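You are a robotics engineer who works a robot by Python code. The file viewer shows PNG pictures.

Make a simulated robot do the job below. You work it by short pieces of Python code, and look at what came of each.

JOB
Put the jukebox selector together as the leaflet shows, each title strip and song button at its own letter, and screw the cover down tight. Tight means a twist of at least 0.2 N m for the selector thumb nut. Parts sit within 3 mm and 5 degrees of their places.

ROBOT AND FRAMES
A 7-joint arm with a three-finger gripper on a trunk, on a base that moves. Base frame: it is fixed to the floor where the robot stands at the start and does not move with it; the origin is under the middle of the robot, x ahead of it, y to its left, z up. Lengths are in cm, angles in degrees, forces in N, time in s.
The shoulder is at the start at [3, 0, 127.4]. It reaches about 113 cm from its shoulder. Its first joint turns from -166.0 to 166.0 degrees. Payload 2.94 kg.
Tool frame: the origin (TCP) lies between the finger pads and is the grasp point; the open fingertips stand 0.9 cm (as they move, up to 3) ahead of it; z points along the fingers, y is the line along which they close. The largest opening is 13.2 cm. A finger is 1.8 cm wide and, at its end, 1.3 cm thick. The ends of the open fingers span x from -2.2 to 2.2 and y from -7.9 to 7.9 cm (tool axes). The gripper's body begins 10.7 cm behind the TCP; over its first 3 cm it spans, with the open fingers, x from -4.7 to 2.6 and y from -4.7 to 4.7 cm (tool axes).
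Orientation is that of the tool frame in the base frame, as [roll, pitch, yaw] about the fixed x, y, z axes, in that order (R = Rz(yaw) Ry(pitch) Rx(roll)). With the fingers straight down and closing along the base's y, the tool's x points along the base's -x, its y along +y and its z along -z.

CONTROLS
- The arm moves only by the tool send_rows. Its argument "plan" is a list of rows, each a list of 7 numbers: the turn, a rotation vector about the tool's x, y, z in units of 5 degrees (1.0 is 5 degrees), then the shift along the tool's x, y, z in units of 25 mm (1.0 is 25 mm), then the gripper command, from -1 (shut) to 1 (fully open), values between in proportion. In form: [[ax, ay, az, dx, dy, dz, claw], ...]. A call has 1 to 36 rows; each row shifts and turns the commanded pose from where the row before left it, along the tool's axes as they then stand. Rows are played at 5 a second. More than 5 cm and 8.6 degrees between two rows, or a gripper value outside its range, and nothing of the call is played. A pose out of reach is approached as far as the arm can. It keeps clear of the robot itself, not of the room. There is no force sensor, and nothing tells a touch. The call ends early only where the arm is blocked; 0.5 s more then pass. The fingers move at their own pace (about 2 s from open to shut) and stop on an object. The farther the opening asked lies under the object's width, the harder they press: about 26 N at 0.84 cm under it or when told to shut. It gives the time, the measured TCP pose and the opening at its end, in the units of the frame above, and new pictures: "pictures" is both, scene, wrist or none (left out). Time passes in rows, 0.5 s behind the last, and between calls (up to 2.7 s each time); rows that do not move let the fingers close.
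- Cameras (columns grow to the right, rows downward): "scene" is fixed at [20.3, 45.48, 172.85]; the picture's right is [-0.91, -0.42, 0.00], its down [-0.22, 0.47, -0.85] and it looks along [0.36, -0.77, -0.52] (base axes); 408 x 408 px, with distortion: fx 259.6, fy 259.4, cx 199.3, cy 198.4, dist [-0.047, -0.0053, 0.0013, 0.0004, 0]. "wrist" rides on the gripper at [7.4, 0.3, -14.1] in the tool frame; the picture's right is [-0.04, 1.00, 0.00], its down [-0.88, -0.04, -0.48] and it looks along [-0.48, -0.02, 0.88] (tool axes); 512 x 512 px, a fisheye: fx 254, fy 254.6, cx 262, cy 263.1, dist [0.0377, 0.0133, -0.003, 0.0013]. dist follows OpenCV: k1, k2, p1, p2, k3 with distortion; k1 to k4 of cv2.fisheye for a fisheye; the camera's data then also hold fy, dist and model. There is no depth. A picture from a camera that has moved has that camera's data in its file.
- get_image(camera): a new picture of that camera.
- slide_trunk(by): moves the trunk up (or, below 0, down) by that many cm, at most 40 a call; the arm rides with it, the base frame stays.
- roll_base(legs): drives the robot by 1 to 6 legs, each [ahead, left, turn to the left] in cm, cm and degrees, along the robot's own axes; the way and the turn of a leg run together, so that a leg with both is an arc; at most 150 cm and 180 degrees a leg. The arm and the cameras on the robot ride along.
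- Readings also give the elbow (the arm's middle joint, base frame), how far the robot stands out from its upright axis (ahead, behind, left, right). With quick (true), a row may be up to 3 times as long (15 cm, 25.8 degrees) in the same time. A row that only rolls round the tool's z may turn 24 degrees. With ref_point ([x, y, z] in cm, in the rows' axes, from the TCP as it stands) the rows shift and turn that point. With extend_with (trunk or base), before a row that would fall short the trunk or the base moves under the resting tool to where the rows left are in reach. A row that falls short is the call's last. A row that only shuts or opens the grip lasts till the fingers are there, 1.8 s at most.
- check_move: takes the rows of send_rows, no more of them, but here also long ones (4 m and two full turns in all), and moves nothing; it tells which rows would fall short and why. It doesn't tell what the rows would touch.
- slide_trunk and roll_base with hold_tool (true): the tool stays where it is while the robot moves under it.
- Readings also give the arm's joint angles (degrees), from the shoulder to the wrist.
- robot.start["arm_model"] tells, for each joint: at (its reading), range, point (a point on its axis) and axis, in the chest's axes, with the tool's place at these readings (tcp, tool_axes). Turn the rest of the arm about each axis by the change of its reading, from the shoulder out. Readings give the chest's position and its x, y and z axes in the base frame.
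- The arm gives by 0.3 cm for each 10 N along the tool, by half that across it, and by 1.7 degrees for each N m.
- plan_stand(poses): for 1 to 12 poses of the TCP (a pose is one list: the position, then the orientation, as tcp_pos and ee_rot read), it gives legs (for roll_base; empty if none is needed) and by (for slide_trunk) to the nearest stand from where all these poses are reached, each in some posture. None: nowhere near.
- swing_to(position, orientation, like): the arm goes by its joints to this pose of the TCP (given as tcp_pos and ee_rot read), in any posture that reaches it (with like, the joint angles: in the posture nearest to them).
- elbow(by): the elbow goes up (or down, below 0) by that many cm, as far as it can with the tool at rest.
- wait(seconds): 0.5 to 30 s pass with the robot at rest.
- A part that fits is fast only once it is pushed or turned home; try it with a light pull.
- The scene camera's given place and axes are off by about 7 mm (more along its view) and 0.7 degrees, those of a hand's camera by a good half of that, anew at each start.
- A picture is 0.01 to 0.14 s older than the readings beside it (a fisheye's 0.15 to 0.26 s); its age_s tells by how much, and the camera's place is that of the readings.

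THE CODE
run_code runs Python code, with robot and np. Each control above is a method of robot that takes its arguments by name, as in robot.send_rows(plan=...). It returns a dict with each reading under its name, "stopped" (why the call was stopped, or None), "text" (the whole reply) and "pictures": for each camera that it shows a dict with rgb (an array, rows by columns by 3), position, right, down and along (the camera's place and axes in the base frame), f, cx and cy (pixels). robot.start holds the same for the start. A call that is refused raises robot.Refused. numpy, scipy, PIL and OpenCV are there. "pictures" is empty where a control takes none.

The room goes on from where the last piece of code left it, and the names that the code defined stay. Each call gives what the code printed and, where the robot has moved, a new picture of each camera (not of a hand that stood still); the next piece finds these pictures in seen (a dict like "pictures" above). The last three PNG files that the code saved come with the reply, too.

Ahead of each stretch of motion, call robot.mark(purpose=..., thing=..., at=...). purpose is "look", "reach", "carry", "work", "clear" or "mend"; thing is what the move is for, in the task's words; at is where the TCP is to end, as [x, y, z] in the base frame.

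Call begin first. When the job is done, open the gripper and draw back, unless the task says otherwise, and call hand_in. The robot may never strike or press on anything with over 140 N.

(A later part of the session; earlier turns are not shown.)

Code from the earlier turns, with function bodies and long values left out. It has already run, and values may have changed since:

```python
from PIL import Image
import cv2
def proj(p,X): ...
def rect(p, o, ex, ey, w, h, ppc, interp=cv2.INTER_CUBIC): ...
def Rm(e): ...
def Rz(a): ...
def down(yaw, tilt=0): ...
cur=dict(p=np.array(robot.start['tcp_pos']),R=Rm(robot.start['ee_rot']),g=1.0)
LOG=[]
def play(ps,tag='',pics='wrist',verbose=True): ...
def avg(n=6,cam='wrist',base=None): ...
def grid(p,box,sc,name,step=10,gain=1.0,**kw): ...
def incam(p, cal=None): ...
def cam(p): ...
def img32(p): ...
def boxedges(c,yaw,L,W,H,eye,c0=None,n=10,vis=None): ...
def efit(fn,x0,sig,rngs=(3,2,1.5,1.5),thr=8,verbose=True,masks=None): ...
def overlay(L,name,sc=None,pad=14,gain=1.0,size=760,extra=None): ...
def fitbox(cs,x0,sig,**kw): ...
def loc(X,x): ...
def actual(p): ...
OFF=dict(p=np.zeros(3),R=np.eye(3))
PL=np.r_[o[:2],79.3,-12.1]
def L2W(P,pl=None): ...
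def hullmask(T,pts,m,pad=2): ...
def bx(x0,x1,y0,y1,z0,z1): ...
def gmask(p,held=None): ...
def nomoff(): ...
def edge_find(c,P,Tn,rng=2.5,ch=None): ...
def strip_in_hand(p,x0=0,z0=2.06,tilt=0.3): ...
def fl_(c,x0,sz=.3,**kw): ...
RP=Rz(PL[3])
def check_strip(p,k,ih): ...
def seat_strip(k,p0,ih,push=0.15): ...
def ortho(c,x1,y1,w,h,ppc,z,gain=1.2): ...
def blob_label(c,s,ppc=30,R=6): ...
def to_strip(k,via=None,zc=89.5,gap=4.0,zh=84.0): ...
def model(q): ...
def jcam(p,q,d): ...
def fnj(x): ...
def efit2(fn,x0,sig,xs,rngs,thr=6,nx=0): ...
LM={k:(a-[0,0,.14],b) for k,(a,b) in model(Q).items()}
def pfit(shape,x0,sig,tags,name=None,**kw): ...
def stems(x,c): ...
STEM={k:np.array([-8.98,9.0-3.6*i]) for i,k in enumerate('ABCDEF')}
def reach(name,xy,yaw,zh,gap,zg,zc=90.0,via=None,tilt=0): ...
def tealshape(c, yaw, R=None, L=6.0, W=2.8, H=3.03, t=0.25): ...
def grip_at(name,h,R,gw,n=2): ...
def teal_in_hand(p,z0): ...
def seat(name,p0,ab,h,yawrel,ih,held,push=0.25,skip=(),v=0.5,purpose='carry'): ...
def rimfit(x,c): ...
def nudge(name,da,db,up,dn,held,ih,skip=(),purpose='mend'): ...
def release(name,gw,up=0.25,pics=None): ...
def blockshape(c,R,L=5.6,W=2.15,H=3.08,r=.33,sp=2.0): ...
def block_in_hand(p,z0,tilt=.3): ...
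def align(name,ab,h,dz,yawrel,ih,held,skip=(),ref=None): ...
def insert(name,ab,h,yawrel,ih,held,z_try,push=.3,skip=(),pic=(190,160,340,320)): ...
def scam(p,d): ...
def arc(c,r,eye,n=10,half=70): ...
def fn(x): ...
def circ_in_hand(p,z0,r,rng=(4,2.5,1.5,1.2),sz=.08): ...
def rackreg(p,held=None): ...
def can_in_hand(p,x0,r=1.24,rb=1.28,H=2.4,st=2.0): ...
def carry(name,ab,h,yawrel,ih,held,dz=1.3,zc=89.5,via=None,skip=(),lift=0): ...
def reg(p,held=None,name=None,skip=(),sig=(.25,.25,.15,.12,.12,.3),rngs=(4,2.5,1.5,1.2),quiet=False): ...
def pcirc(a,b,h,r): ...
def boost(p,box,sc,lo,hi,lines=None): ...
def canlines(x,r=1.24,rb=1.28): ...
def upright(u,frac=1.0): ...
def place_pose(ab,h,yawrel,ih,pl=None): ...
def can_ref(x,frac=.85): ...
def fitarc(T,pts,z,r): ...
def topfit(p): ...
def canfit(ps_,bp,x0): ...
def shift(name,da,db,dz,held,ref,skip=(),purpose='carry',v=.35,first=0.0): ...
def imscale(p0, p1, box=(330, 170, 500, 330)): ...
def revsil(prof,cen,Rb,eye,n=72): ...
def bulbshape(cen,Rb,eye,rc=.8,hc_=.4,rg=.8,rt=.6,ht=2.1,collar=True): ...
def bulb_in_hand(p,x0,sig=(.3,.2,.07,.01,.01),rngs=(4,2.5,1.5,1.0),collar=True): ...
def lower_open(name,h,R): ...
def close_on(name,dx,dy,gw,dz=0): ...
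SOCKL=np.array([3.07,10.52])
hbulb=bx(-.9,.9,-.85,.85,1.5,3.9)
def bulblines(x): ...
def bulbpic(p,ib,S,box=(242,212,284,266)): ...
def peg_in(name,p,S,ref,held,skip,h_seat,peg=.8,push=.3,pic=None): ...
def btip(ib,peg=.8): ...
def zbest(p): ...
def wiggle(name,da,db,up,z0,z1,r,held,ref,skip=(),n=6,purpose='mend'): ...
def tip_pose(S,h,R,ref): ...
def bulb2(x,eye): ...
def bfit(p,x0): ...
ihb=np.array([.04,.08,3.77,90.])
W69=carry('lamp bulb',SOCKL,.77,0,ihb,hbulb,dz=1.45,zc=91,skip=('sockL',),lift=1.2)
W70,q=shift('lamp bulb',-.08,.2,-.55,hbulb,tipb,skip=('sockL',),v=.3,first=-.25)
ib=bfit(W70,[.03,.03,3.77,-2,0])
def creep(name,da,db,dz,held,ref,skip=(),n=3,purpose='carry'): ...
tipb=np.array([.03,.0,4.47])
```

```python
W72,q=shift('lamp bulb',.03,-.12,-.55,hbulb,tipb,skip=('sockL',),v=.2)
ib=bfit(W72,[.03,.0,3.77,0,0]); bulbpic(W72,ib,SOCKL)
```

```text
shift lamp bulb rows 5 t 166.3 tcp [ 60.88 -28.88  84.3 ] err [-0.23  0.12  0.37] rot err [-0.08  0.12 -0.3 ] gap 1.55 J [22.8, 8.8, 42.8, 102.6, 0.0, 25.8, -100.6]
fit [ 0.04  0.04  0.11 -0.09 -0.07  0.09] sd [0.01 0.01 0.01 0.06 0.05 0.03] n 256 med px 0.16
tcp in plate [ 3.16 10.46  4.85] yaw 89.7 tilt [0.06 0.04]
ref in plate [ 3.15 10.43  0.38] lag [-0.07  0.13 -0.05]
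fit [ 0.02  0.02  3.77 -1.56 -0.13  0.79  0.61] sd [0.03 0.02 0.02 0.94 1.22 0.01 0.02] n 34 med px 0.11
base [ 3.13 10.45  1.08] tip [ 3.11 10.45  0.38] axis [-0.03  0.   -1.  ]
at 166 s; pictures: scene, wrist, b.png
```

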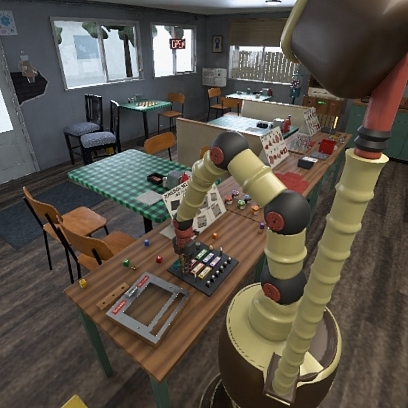

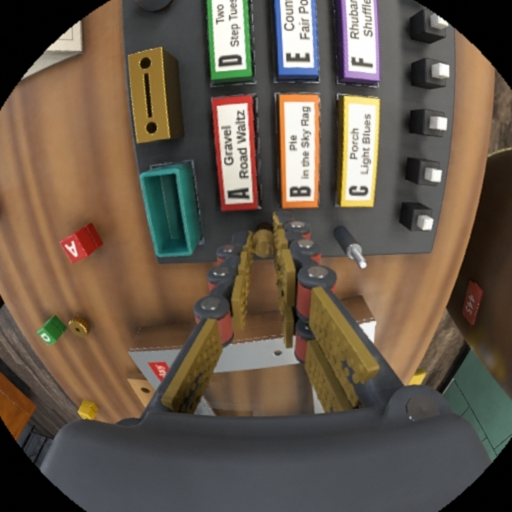

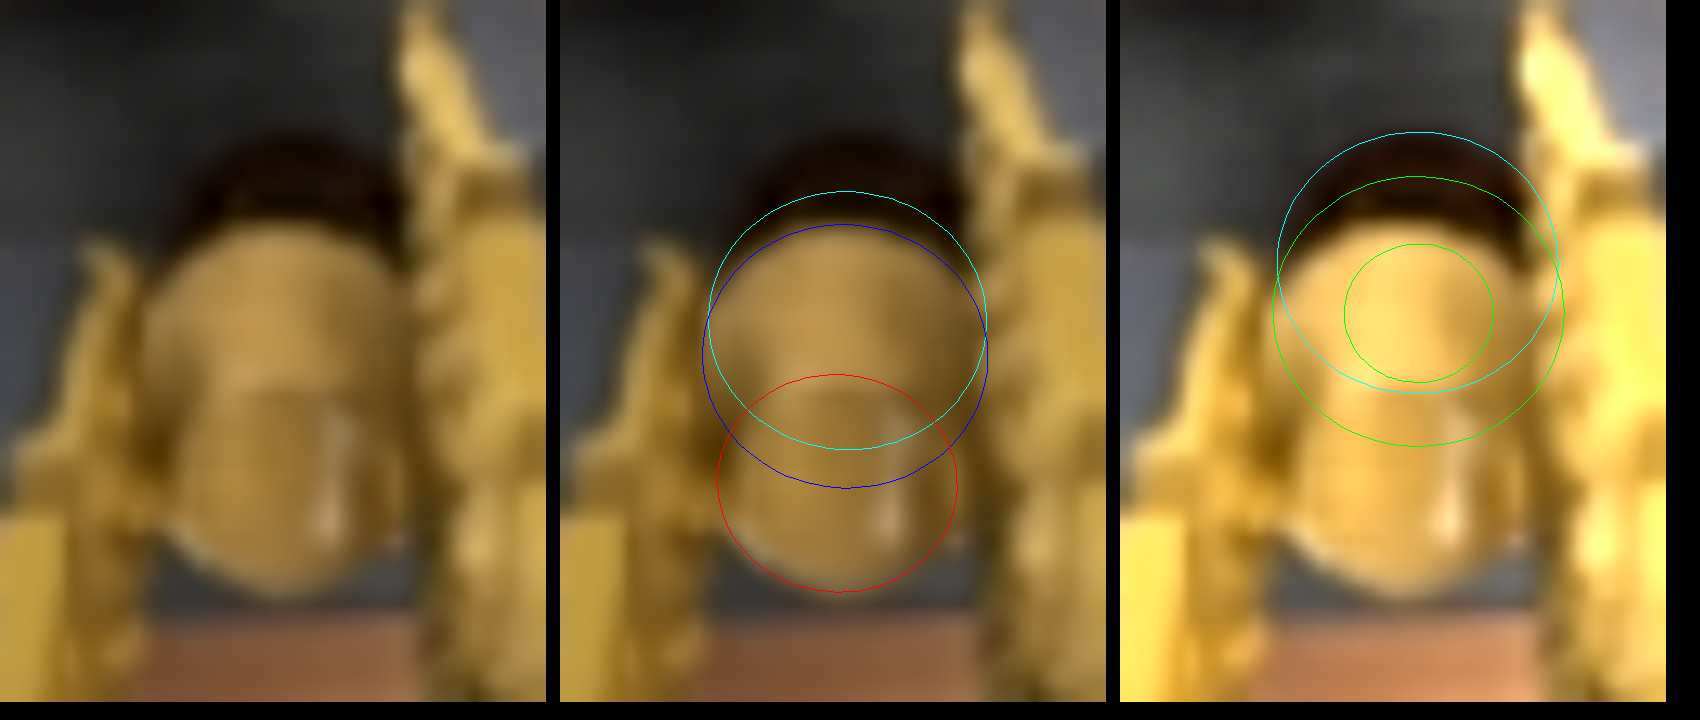

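```python
W73,q=shift('lamp bulb',0,0,-.68,hbulb,np.array([.03,0,3.77]),skip=('sockL',),v=.35,purpose='work')
ib=bfit(W73,[.03,.0,3.77,0,0])
c=cam(W73)
o=Image.new('RGB',(1500,800))
o.paste(ortho(c,81,-26,10,10,70,80.85),(0,0)); o.paste(ortho(cam(W69),81,-26,10,10,70,80.85),(750,0)); o.save('a.png')
```

```text
shift lamp bulb rows 2 t 167.1 tcp [ 60.87 -28.84  84.11] err [-0.24  0.16  0.86] rot err [ 0.09  0.39 -0.4 ] gap 1.47 J [22.6, 9.3, 42.8, 102.2, -0.3, 25.9, -100.0]
fit [ 0.12  0.04 -0.03 -0.15 -0.09  0.08] sd [0.01 0.01 0.01 0.06 0.05 0.03] n 256 med px 0.18
tcp in plate [ 3.11 10.54  4.64] yaw 89.71 tilt [0.21 0.13]
ref in plate [ 3.1  10.5   0.87] lag [ 0.03 -0.08 -0.47]
fit [ 0.02  0.02  3.77 -1.33  0.17  0.79  0.61] sd [0.03 0.02 0.02 0.95 1.23 0.01 0.02] n 34 med px 0.11
base [ 3.07 10.51  0.87] tip [ 3.05 10.5   0.17] axis [-0.03 -0.01 -1.  ]
at 167 s; pictures: scene, wrist, a.png
```

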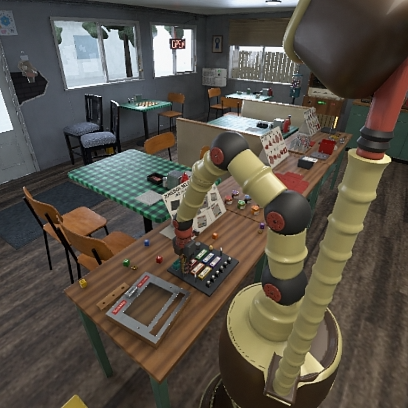

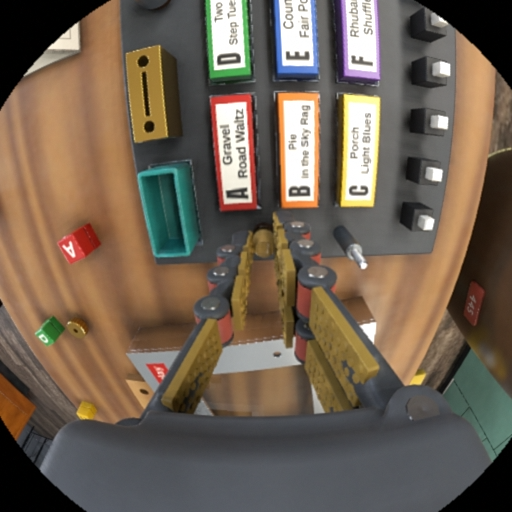

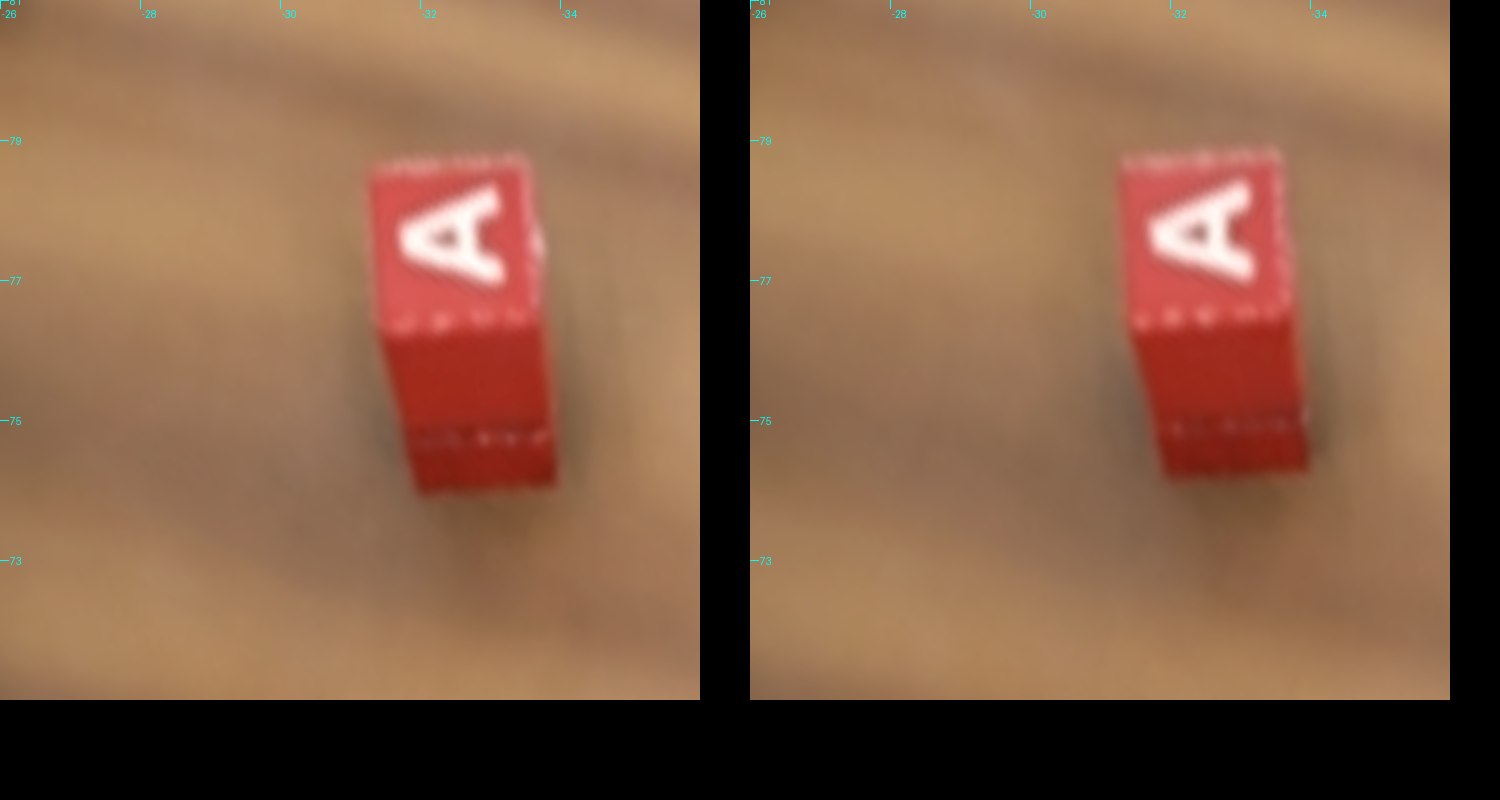

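```python
BT0={'A':(77.5,-32.5),'B':(58.9,-61.1),'C':(99,-5.5),'D':(90,-23.5),'E':(89,-39),'F':(37.5,-80)}
def views(X,n=3,minsep=6):
    S_=[]
    for i,p in enumerate(LOG):
        c=cam(p); uv=proj(c,np.array([X]))[0]; v=np.array(X)-c['position']; d=np.linalg.norm(v)
        if v@c['along']<=0 or not(20<uv[0]<492 and 20<uv[1]<492): continue
        m=p.get('_m')
        if m is None: m=p['_m']=gmask(p)
        u,w=int(uv[0]),int(uv[1])
        if m[max(w-14,0):w+14,max(u-14,0):u+14].any(): continue
        S_.append(((-v[2]/d)/d**2,i,c['position']))
    S_.sort(key=lambda s:-s[0]); out=[]
    for s in S_:
        if all(np.linalg.norm(s[2]-o[2])>minsep for o in out): out.append(s)
    return [o[1] for o in out[:n]]
o=Image.new('RGB',(1800,1200)); VB={}
for j,(k,(x,y)) in enumerate(BT0.items()):
    VB[k]=views([x,y,80.85],4); print(k,VB[k])
    for i,li in enumerate(VB[k]):
        o.paste(ortho(cam(LOG[li]),round(x+4.5),round(y+4.5),9,9,33,80.85),(j*300,i*300))
o.save('a.png')
```

```text
A [39, 77, 6, 16]
B [50, 65, 36, 23]
C [71, 46]
D [27, 47, 37, 73]
E [38, 42, 6, 51]
F [3, 19, 4, 2]
at 167 s; pictures: a.png
```

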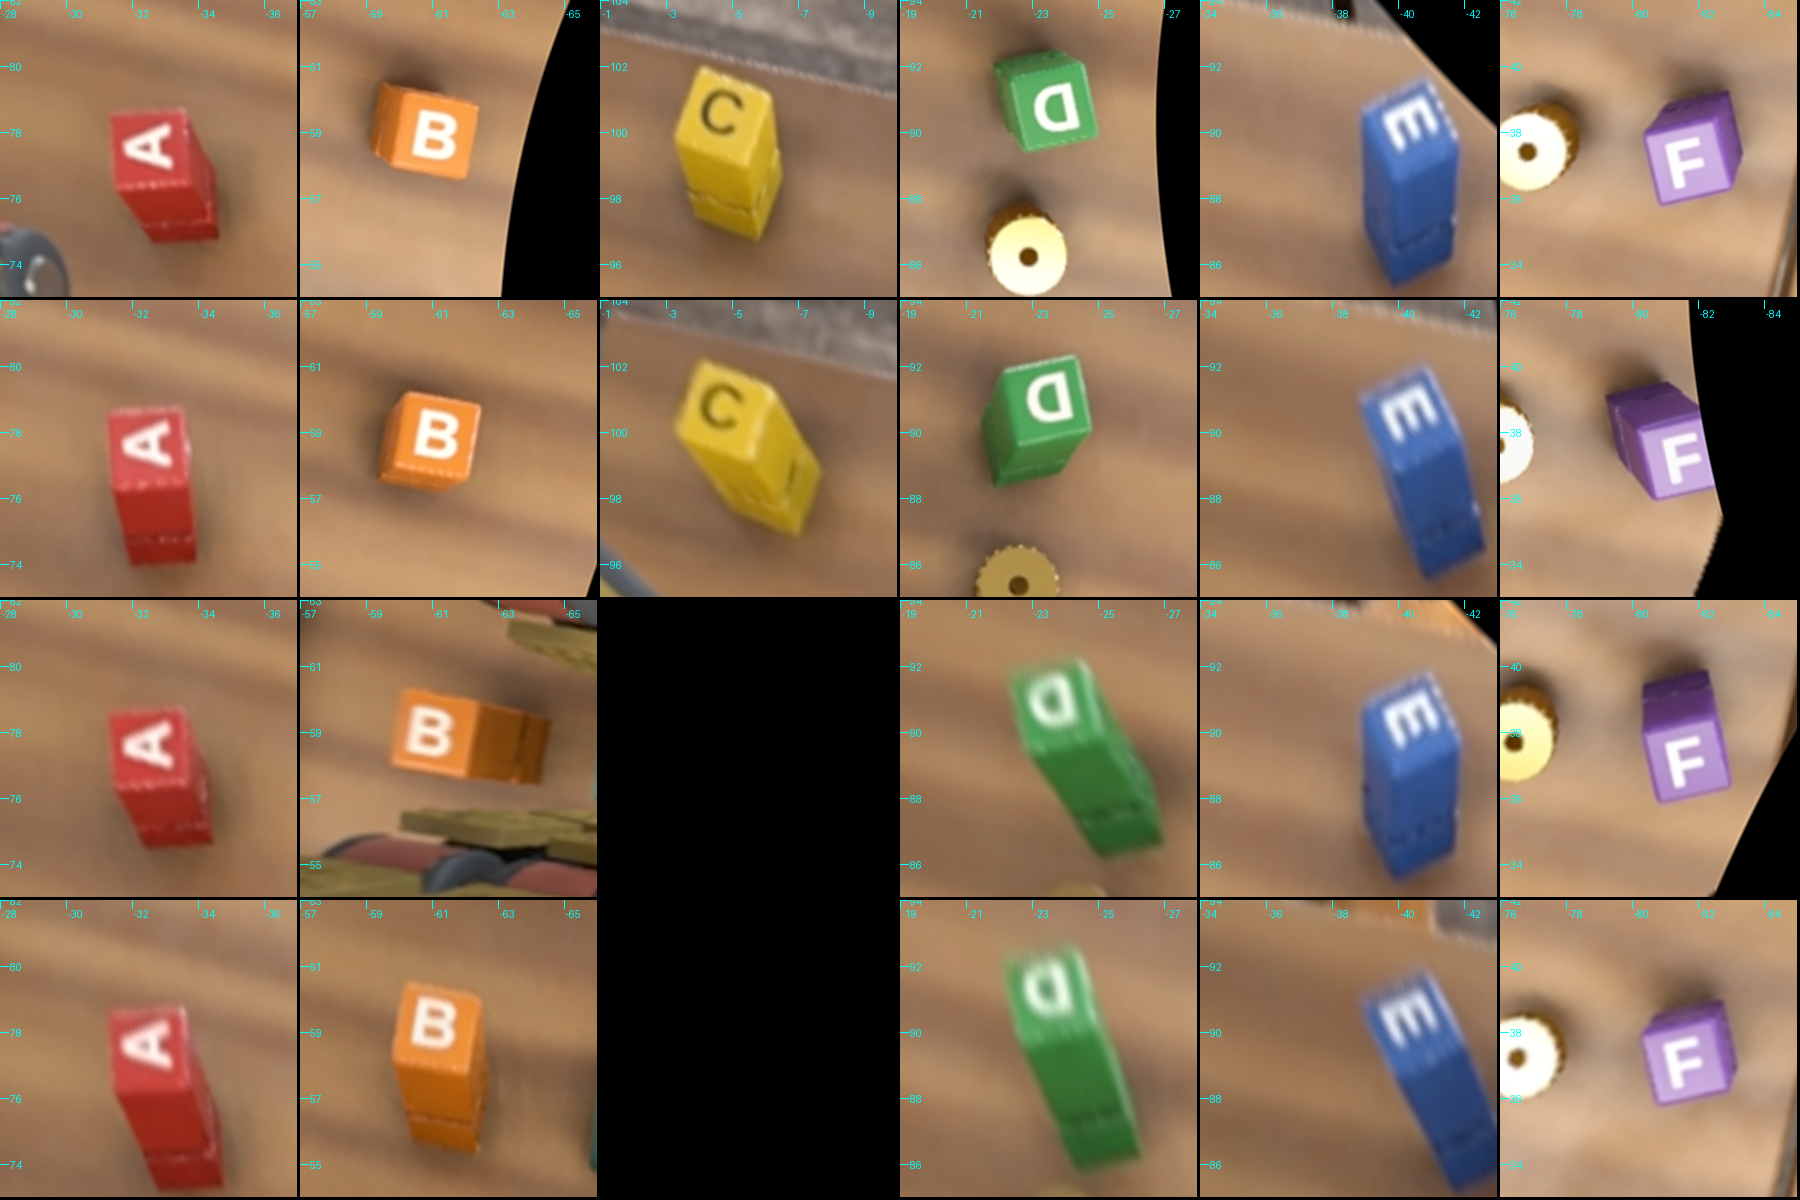

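```python
BT={'A':[77.55,-32.5,80.85,94],'B':[58.9,-61.1,80.85,-10],'C':[100.6,-4.8,80.85,-20],'D':[90.9,-23.6,80.85,192],'E':[90.5,-40.3,80.85,-63],'F':[37.1,-81.6,80.85,13]}
def cmask(p):
    c=cam(p); c['mask']=p['_m'] if '_m' in p else gmask(p); return c
LA=[]
for k,vs in (('A',[39,77,6,16]),('B',[50,65,36,23]),('C',[71]),('D',[47,37]),('E',[38,42,51]),('F',[19,4,2])):
    cs=[cmask(LOG[i]) for i in vs]
    x=fitbox(cs,np.r_[BT[k],2.25,2.25,2.75],[.4,.4,.15,5,.1,.1,.15],rngs=(4,2.5,1.5,1.2),thr=5); BT[k]=x[:4]; LA.append(efit.last[0])
overlay(LA,'a.png',size=300,pad=6)
```

```text
fit [ 77.52 -32.5   80.72  93.4    2.33   2.27   2.64] sd [0.02 0.01 0.02 0.31 0.01 0.01 0.01] n 254 med px 0.19
fit [ 58.92 -61.13  80.91 -10.31   2.34   2.34   2.71] sd [0.   0.   0.01 0.27 0.01 0.01 0.02] n 244 med px 0.44
fit [100.4   -4.74  80.89 -20.34   2.39   2.37   2.62] sd [0.14 0.03 0.13 0.55 0.03 0.02 0.03] n 66 med px 0.1
fit [ 91.02 -23.54  80.63 192.21   2.27   2.42   2.71] sd [0.01 0.01 0.01 0.4  0.01 0.01 0.02] n 132 med px 0.25
fit [ 90.2  -40.48  80.79 -63.38   2.44   2.14   2.69] sd [0.04 0.01 0.03 0.57 0.01 0.03 0.02] n 178 med px 0.41
fit [ 37.1  -81.62  80.86  12.39   2.17   2.22   3.31] sd [0.01 0.   0.02 0.34 0.01 0.01 0.02] n 164 med px 0.35
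at 167 s; pictures: a.png
```

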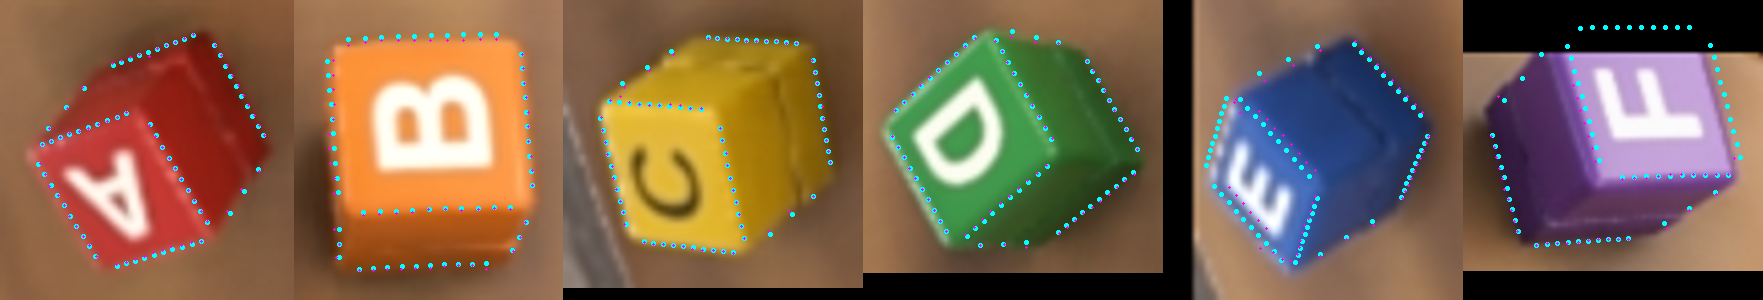

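```python
FZ=np.diag([1.,-1,-1]); BW,BH=2.33,2.70
def btn_model(x,vis):
    P,Tn=boxedges([0,0,x[6]],0,x[5],x[5],x[6],None,vis=vis,n=12)
    R=Rm([0,x[4],x[3]])@FZ
    return P@R.T+x[:3],Tn@R.T
def btn_in_hand(p,x0=(0,0,3.9,0,0),sig=(.4,.3,.1,4,.01),rngs=(5,2.5,1.5,1.2),sw=.005,mask=True,name='a.png'):
    T=incam(p)
    if mask: T['mask']=fmask(p)
    x=efit(lambda x:[(T,)+btn_model(x,[False,False,False,True])],list(x0[:5])+[BW,BH],list(sig)+[sw,sw],rngs=rngs,thr=4)
    if name: overlay(efit.last,name,pad=12,gain=1.2)
    return x
def fmask(p):
    T=incam(p); m=np.zeros((512,512),np.uint8); g=p['gap']/2+.06; dz=-(7-np.sqrt(max(49-(g-1.6)**2,1)))
    for s,xs in ((1,(-2.25,2.25)),(-1,(-.95,.95))): hullmask(T,bx(*xs,s*g,s*(g+1.4),dz-4,dz+3.05),m)
    return cv2.dilate(m,np.ones((3,3),np.uint8)).astype(bool)
hbtn=bx(-1.35,1.35,-1.25,1.25,1.0,4.1)
LM.pop('sockL')
release('lamp bulb',2.4,up=.45)
W74=reach('song button A',BT['A'][:2],BT['A'][3]-90,82.0,4.0,82.0,zc=90.5)
xa=btn_in_hand(W74,[0,0,actual(W74)[0][2]-78.1,0,0]); print(actual(W74)[0])
```

```text
release lamp bulb rows 2 t 168.1 tcp [ 61.01 -28.95  84.12] err [-0.1   0.05  0.42] rot err [ 0.2  -0.04 -0.3 ] gap 2.45 J [22.9, 8.9, 42.9, 102.5, 0.6, 25.5, -101.2]
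over song button A rows 15 t 171.6 tcp [ 77.53 -32.54  82.13] err [-0.04  0.18  0.43] rot err [0.09 0.21 0.1 ] gap 4.04 J [20.0, 30.0, 34.0, 78.1, 0.1, 37.8, -23.6]
fit [ 0.25 -0.    3.82  0.53  0.    2.33  2.7 ] sd [0.02 0.01 0.05 0.36 0.01 0.   0.  ] n 66 med px 0.15
[ 77.58 -32.54  82.15]
at 172 s; pictures: scene, wrist, a.png
```

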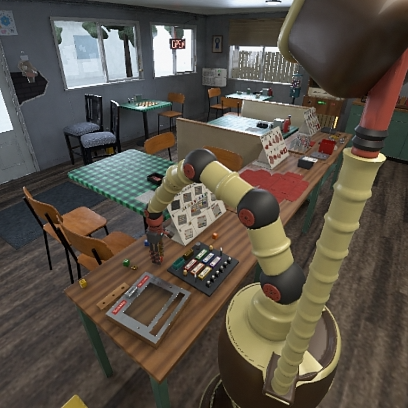

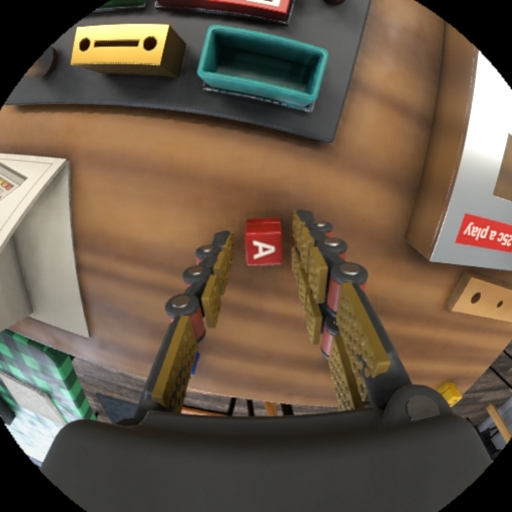

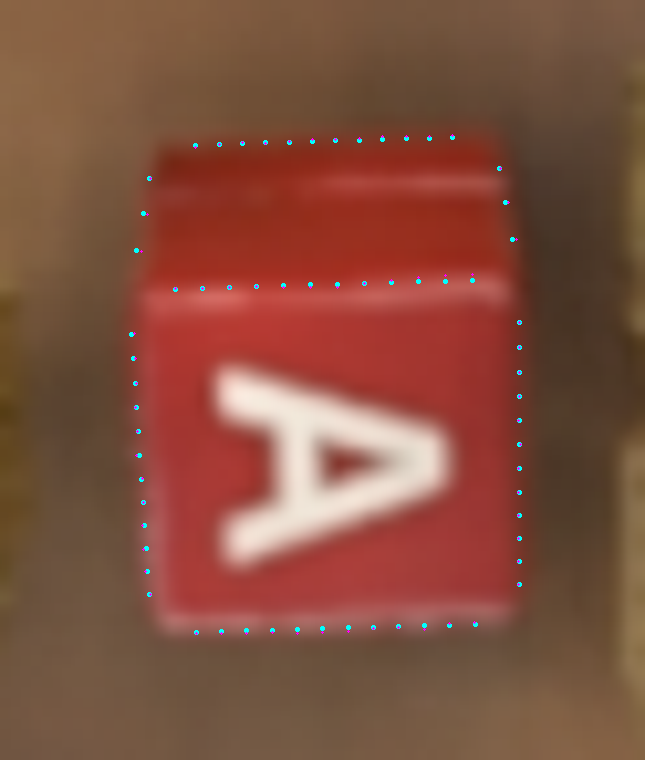

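```python
c=reg(W74,hbtn,'b.png'); c['mask']=fmask(W74)
cs=[c]+[cmask(LOG[i]) for i in (39,77,16,42,73) ]
x=fitbox(cs,np.r_[BT['A'],2.33,2.33,2.7],[.4,.4,.15,5,.1,.1,.15],rngs=(2.5,1.5,1.2),thr=5)
t,R=actual(W74); print('bottom in tool',R.T@(x[:3]-[0,0,x[6]]-t))
overlay(efit.last,'a.png',size=300,pad=6)
```

```text
fit [-0.06  0.11 -0.13 -0.01 -0.02 -0.08] sd [0.04 0.06 0.07 0.12 0.12 0.2 ] n 9 med px 0.05
tcp in plate [19.97 10.34  2.58] yaw 15.4 tilt [-0.17  0.15]
fit [ 77.48 -32.48  80.71  93.13   2.36   2.19   2.62] sd [0.01 0.   0.01 0.27 0.01 0.01 0.01] n 317 med px 0.3
bottom in tool [ 0.03 -0.03  3.92]
at 172 s; pictures: b.png, a.png
```

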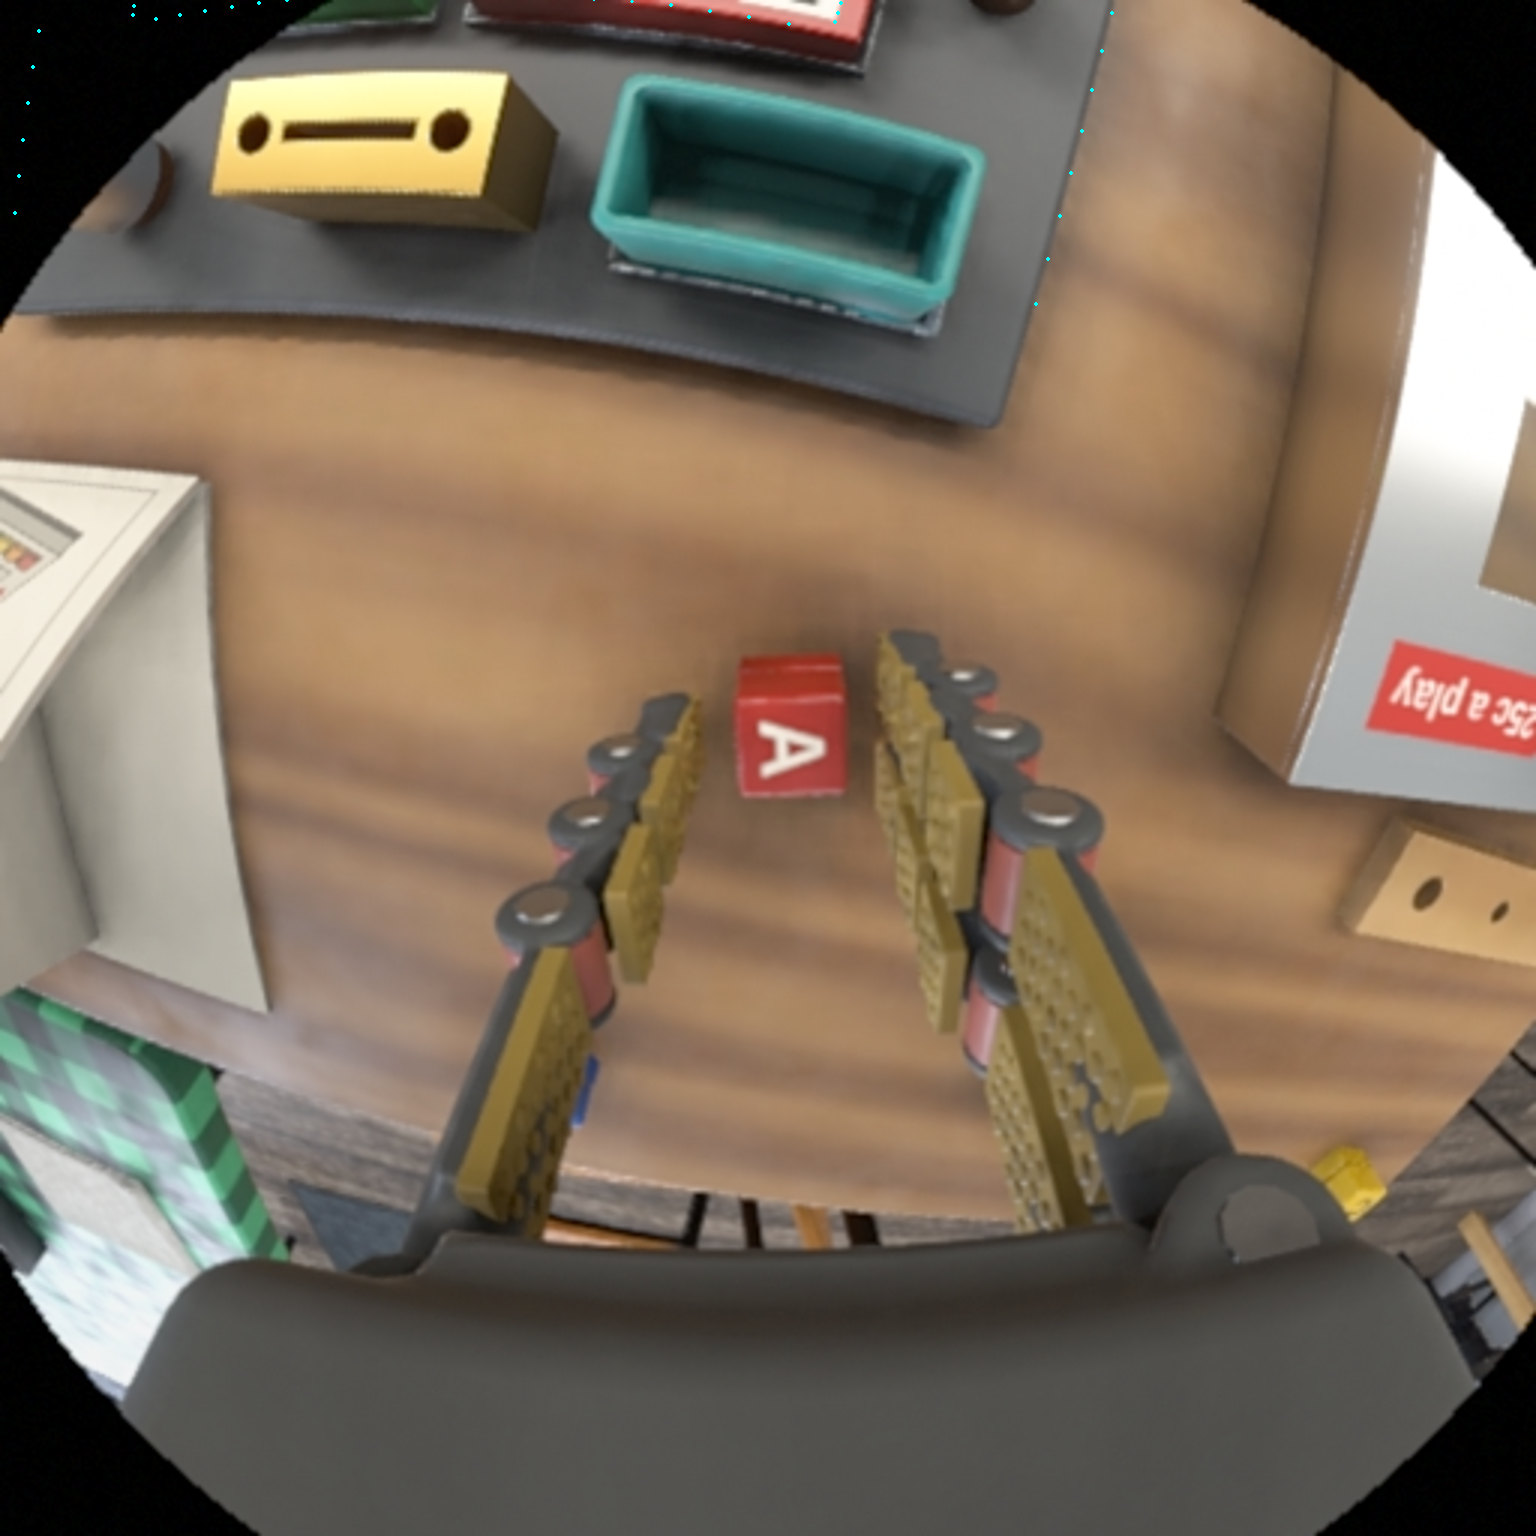

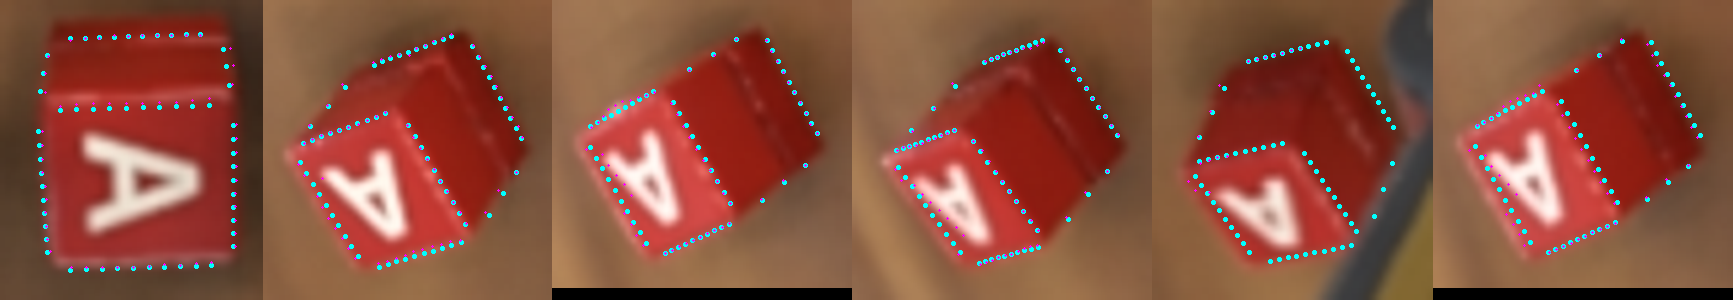

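```python
W75=close_on('song button A',.18,0,1.75)
xa=btn_in_hand(W75,[0.05,0,3.85,0,0],sig=(.4,.1,.07,2,.01)); print(actual(W75)[0])
R2=down(PL[3]-90); tp=L2W([*STEM['A'][:2],2.0])-R2@xa[:3]; print(STEM,tp)
```

```text
grip song button A rows 4 t 173.6 tcp [ 77.26 -32.71  82.02] err [-0.13  0.02  0.32] rot err [0.08 0.31 0.1 ] gap 2.41 J [20.1, 30.0, 34.0, 78.2, 0.1, 37.8, -23.8]
fit [ 0.07  0.11  3.78  0.05 -0.    2.33  2.7 ] sd [0.02 0.01 0.05 0.48 0.01 0.   0.  ] n 40 med px 0.15
[ 77.52 -32.6   82.1 ]
{'A': array([-8.98,  9.  ]), 'B': array([-8.98,  5.4 ]), 'C': array([-8.98,  1.8 ]), 'D': array([-8.98, -1.8 ]), 'E': array([-8.98, -5.4 ]), 'F': array([-8.98, -9.  ])} [ 48.81 -27.72  85.22]
at 174 s; pictures: scene, wrist, a.png
```

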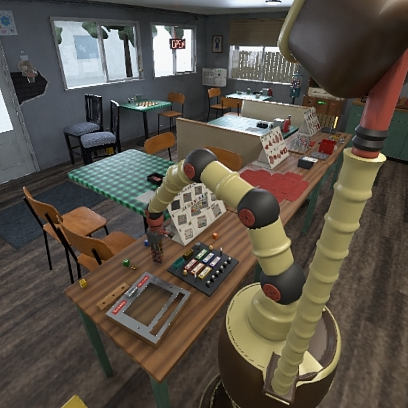

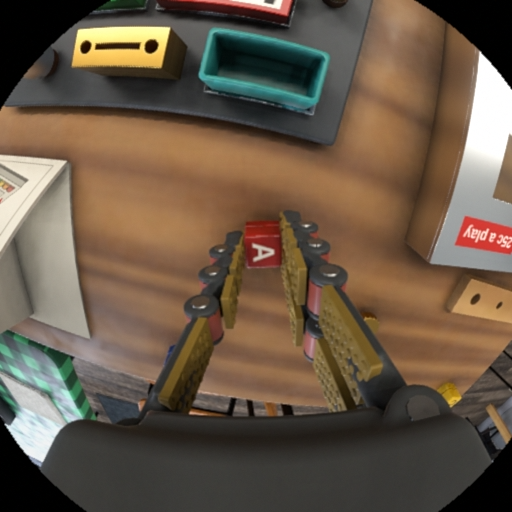

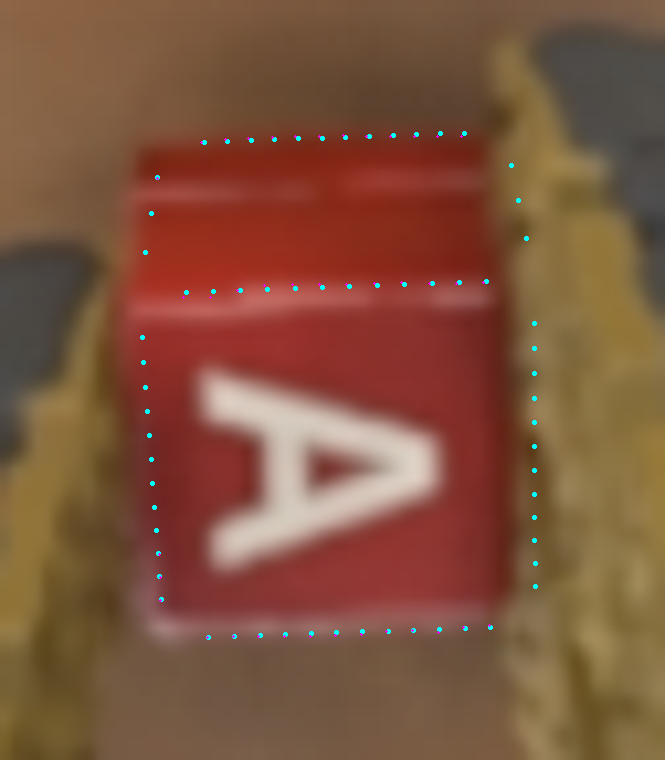

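```python
def topimg(p,x,half=.95,ppc=40):
    T=incam(p); R=Rz(x[3]); o=np.array([x[0],x[1],x[2]-BH])+R@[half,-half,0]
    q=dict(T); q['rgb']=img32(p).astype(np.float32)
    im=rect(q,o,R@[0,1,0],R@[-1,0,0],2*half,2*half,ppc); return im
def letter_track(p0,x0,p1,x1=None,dark=False):
    def feat(im):
        f=im.min(2) if not dark else -im.max(2)
        return (f-f.mean())/f.std()
    A_=feat(topimg(p0,x0)); x1=np.array(x0 if x1 is None else x1,float)
    def res(v):
        x=x1.copy(); x[[0,1,3]]=v; return (feat(topimg(p1,x))-A_).ravel()
    best=min(((np.sum(res([x1[0]+i,x1[1]+j,x1[3]])**2),i,j) for i in np.arange(-.3,.31,.1) for j in np.arange(-.3,.31,.1)))
    v=np.array([x1[0]+best[1],x1[1]+best[2],x1[3]])
    for _ in range(8):
        r=res(v); J=np.stack([(res(v+d)-res(v-d))/2 for d in np.diag([.03,.03,1.5])],1); v=v-np.linalg.lstsq(J,r,rcond=None)[0]*[.03,.03,1.5]
    x=x1.copy(); x[[0,1,3]]=v; print('in hand',x[:4].round(2),'rms',res(v).std().round(2)); return x
xa0=btn_in_hand(W74,[0.2,0,3.93,0,0],sig=(.4,.3,.005,4,.01),sw=.05,name=None)
xa=letter_track(W74,xa0,W75)
iha=np.r_[xa[:3],-90+xa[3]]
W76=carry('song button A',STEM['A'],2.0,0,iha,hbtn,dz=1.7,zc=91,skip=('stA',),lift=0)
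xa=letter_track(W74,xa0,W76,xa)
```

```text
fit [ 0.21 -0.    3.93  0.53 -0.    2.35  2.74] sd [0.01 0.01 0.   0.36 0.01 0.01 0.03] n 66 med px 0.14
in hand [ 0.01 -0.05  3.93  0.26] rms 0.09
low song button A rows 19 t 177.8 tcp [ 48.94 -27.99  87.16] err [-0.03 -0.04  0.39] rot err [0.04 0.2  0.24] gap 2.41 J [28.9, -6.3, 45.4, 119.0, -0.3, 22.0, 72.9]
fit [ 0.2  -0.06  0.19 -0.01  0.05  0.06] sd [0.02 0.01 0.02 0.08 0.06 0.06] n 138 med px 0.18
tcp in plate [-8.63  8.9   7.81] yaw -89.61 tilt [-0.4  -0.06]
part in plate [-8.71  8.9   3.88] goal [-8.98  9.  ] 2.0
in hand [ 0.01 -0.05  3.93  0.31] rms 0.13
at 178 s; pictures: scene, wrist, a.png
```

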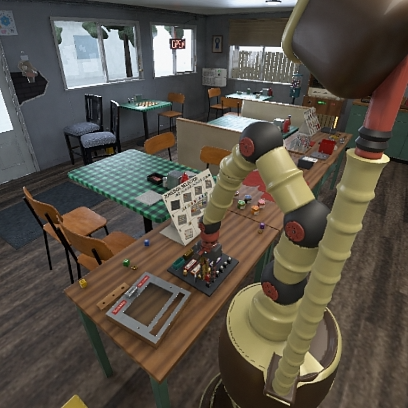

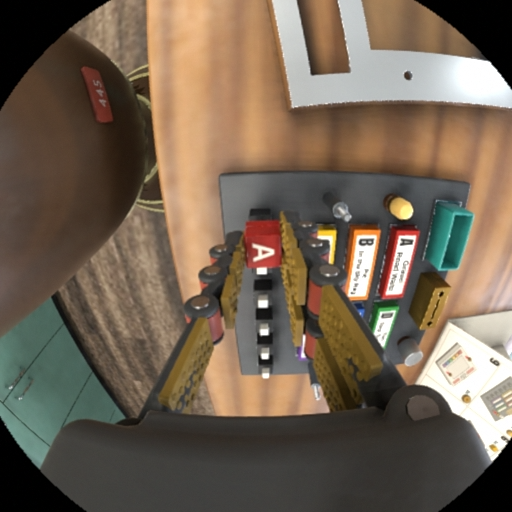

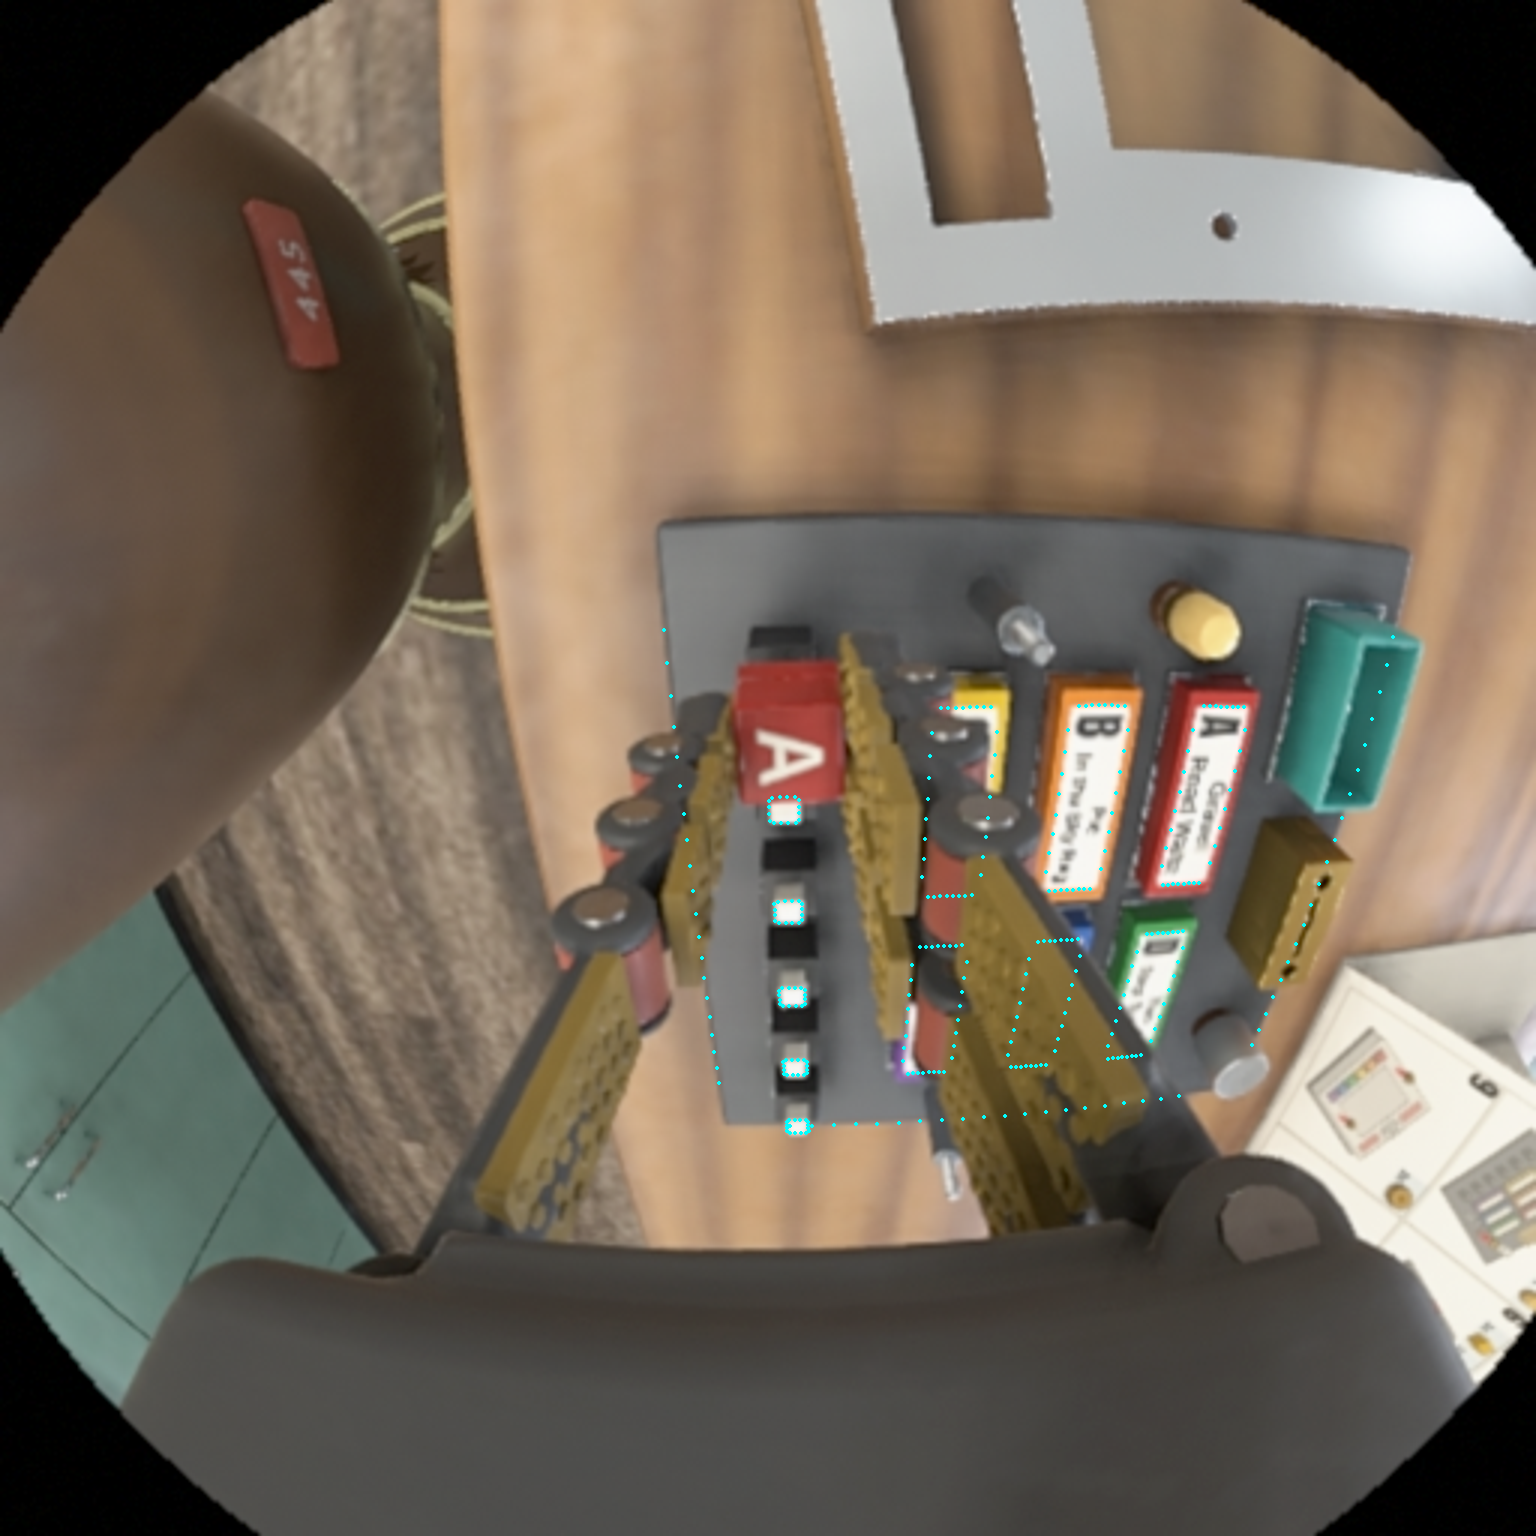

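```python
def where(p,ref):
    t,R=actual(p); return loc(t+R@ref,PL)
def glide(name,da,db,dz,held,ref,skip=(),purpose='carry',v=.35,lead=0.5):
    # sideways part is done in the first part of the way down
    s=RP@[da,db,0]; p0=cur['p'].copy(); robot.mark(purpose=purpose,thing=name,at=(cur['mp']+s+[0,0,dz]).tolist())
    n=max(2,int(np.ceil(abs(dz)/v)))
    ps=[(p0+s*min(1,(i+1)/n/lead)+[0,0,dz*(i+1)/n],cur['R'],cur['g']) for i in range(n)]
    p=play(ps,'glide '+name,verbose=False); avg(6,base=p); o=OFF['p'].copy()
    reg(p,held,skip=skip); q=where(p,ref); lag=o[2]-OFF['p'][2]; print('  part',q,'lag %.2f'%lag,'t',cur['r']['clock']); return p,q,lag
def mate(name,p,S,ref,held,skip,hc,hs,push=.35,tol=.1):
    S=np.asarray(S[:2]); q=where(p,ref); e=S-q[:2]
    p,q,lag=glide(name,*e,hc+.25-q[2],held,ref,skip,v=.3); e=S-q[:2]
    if np.abs(e).max()>.16:
        p,q,lag=glide(name,*(e*.85),-.08,held,ref,skip,lead=1); e=S-q[:2]
        if np.abs(e).max()>.16: print('not centred'); return p,q
    if np.abs(e).max()>.05: p,q=shift(name,*(e*.8),hc-.45-q[2],held,ref,skip,v=.25,first=-.04); lag=q[2]-(hc-.45)
    else: p,q,lag=glide(name,0,0,hc-.45-q[2],held,ref,skip,v=.25)
    if lag>.22: print('on the rim?',lag); return p,q
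    p,q,lag=glide(name,0,0,hs-push-q[2],held,ref,skip,purpose='work',v=.3); return p,q
W77,q=mate('song button A',W76,STEM['A'],xa[:3],hbtn,('stA',),2.85,2.0)
xa=letter_track(W74,xa0,W77,xa); grid(W77,(215,185,325,295),8,'a.png',gain=1.3)
```

```text
fit [ 0.08  0.01 -0.02  0.09 -0.19 -0.03] sd [0.01 0.01 0.02 0.07 0.06 0.05] n 150 med px 0.18
tcp in plate [-8.96  9.07  6.88] yaw -89.65 tilt [-0.31 -0.01]
  part [-9.03  9.08  2.95] lag -0.15 t 178.8
shift song button A rows 5 t 180.3 tcp [ 48.75 -27.65  85.82] err [-0.    0.21  0.38] rot err [-0.06  0.22  0.24] gap 2.41 J [28.8, -5.4, 46.6, 118.8, -0.2, 20.0, 73.0]
fit [ 0.18 -0.04 -0.19  0.09 -0.16  0.02] sd [0.01 0.01 0.02 0.07 0.06 0.05] n 152 med px 0.22
tcp in plate [-8.94  9.06  6.36] yaw -89.63 tilt [-0.18 -0.  ]
ref in plate [-9.    9.07  2.43] lag [ 0.01 -0.06 -0.03]
fit [ 0.14 -0.1  -0.08  0.08 -0.19  0.17] sd [0.01 0.01 0.02 0.07 0.06 0.05] n 152 med px 0.18
tcp in plate [-8.93  8.97  5.89] yaw -89.53 tilt [-0.07  0.21]
  part [-8.98  9.    1.96] lag 0.31 t 181.1
in hand [ 0.01 -0.05  3.93  0.34] rms 0.13
at 181 s; pictures: scene, wrist, a.png
```

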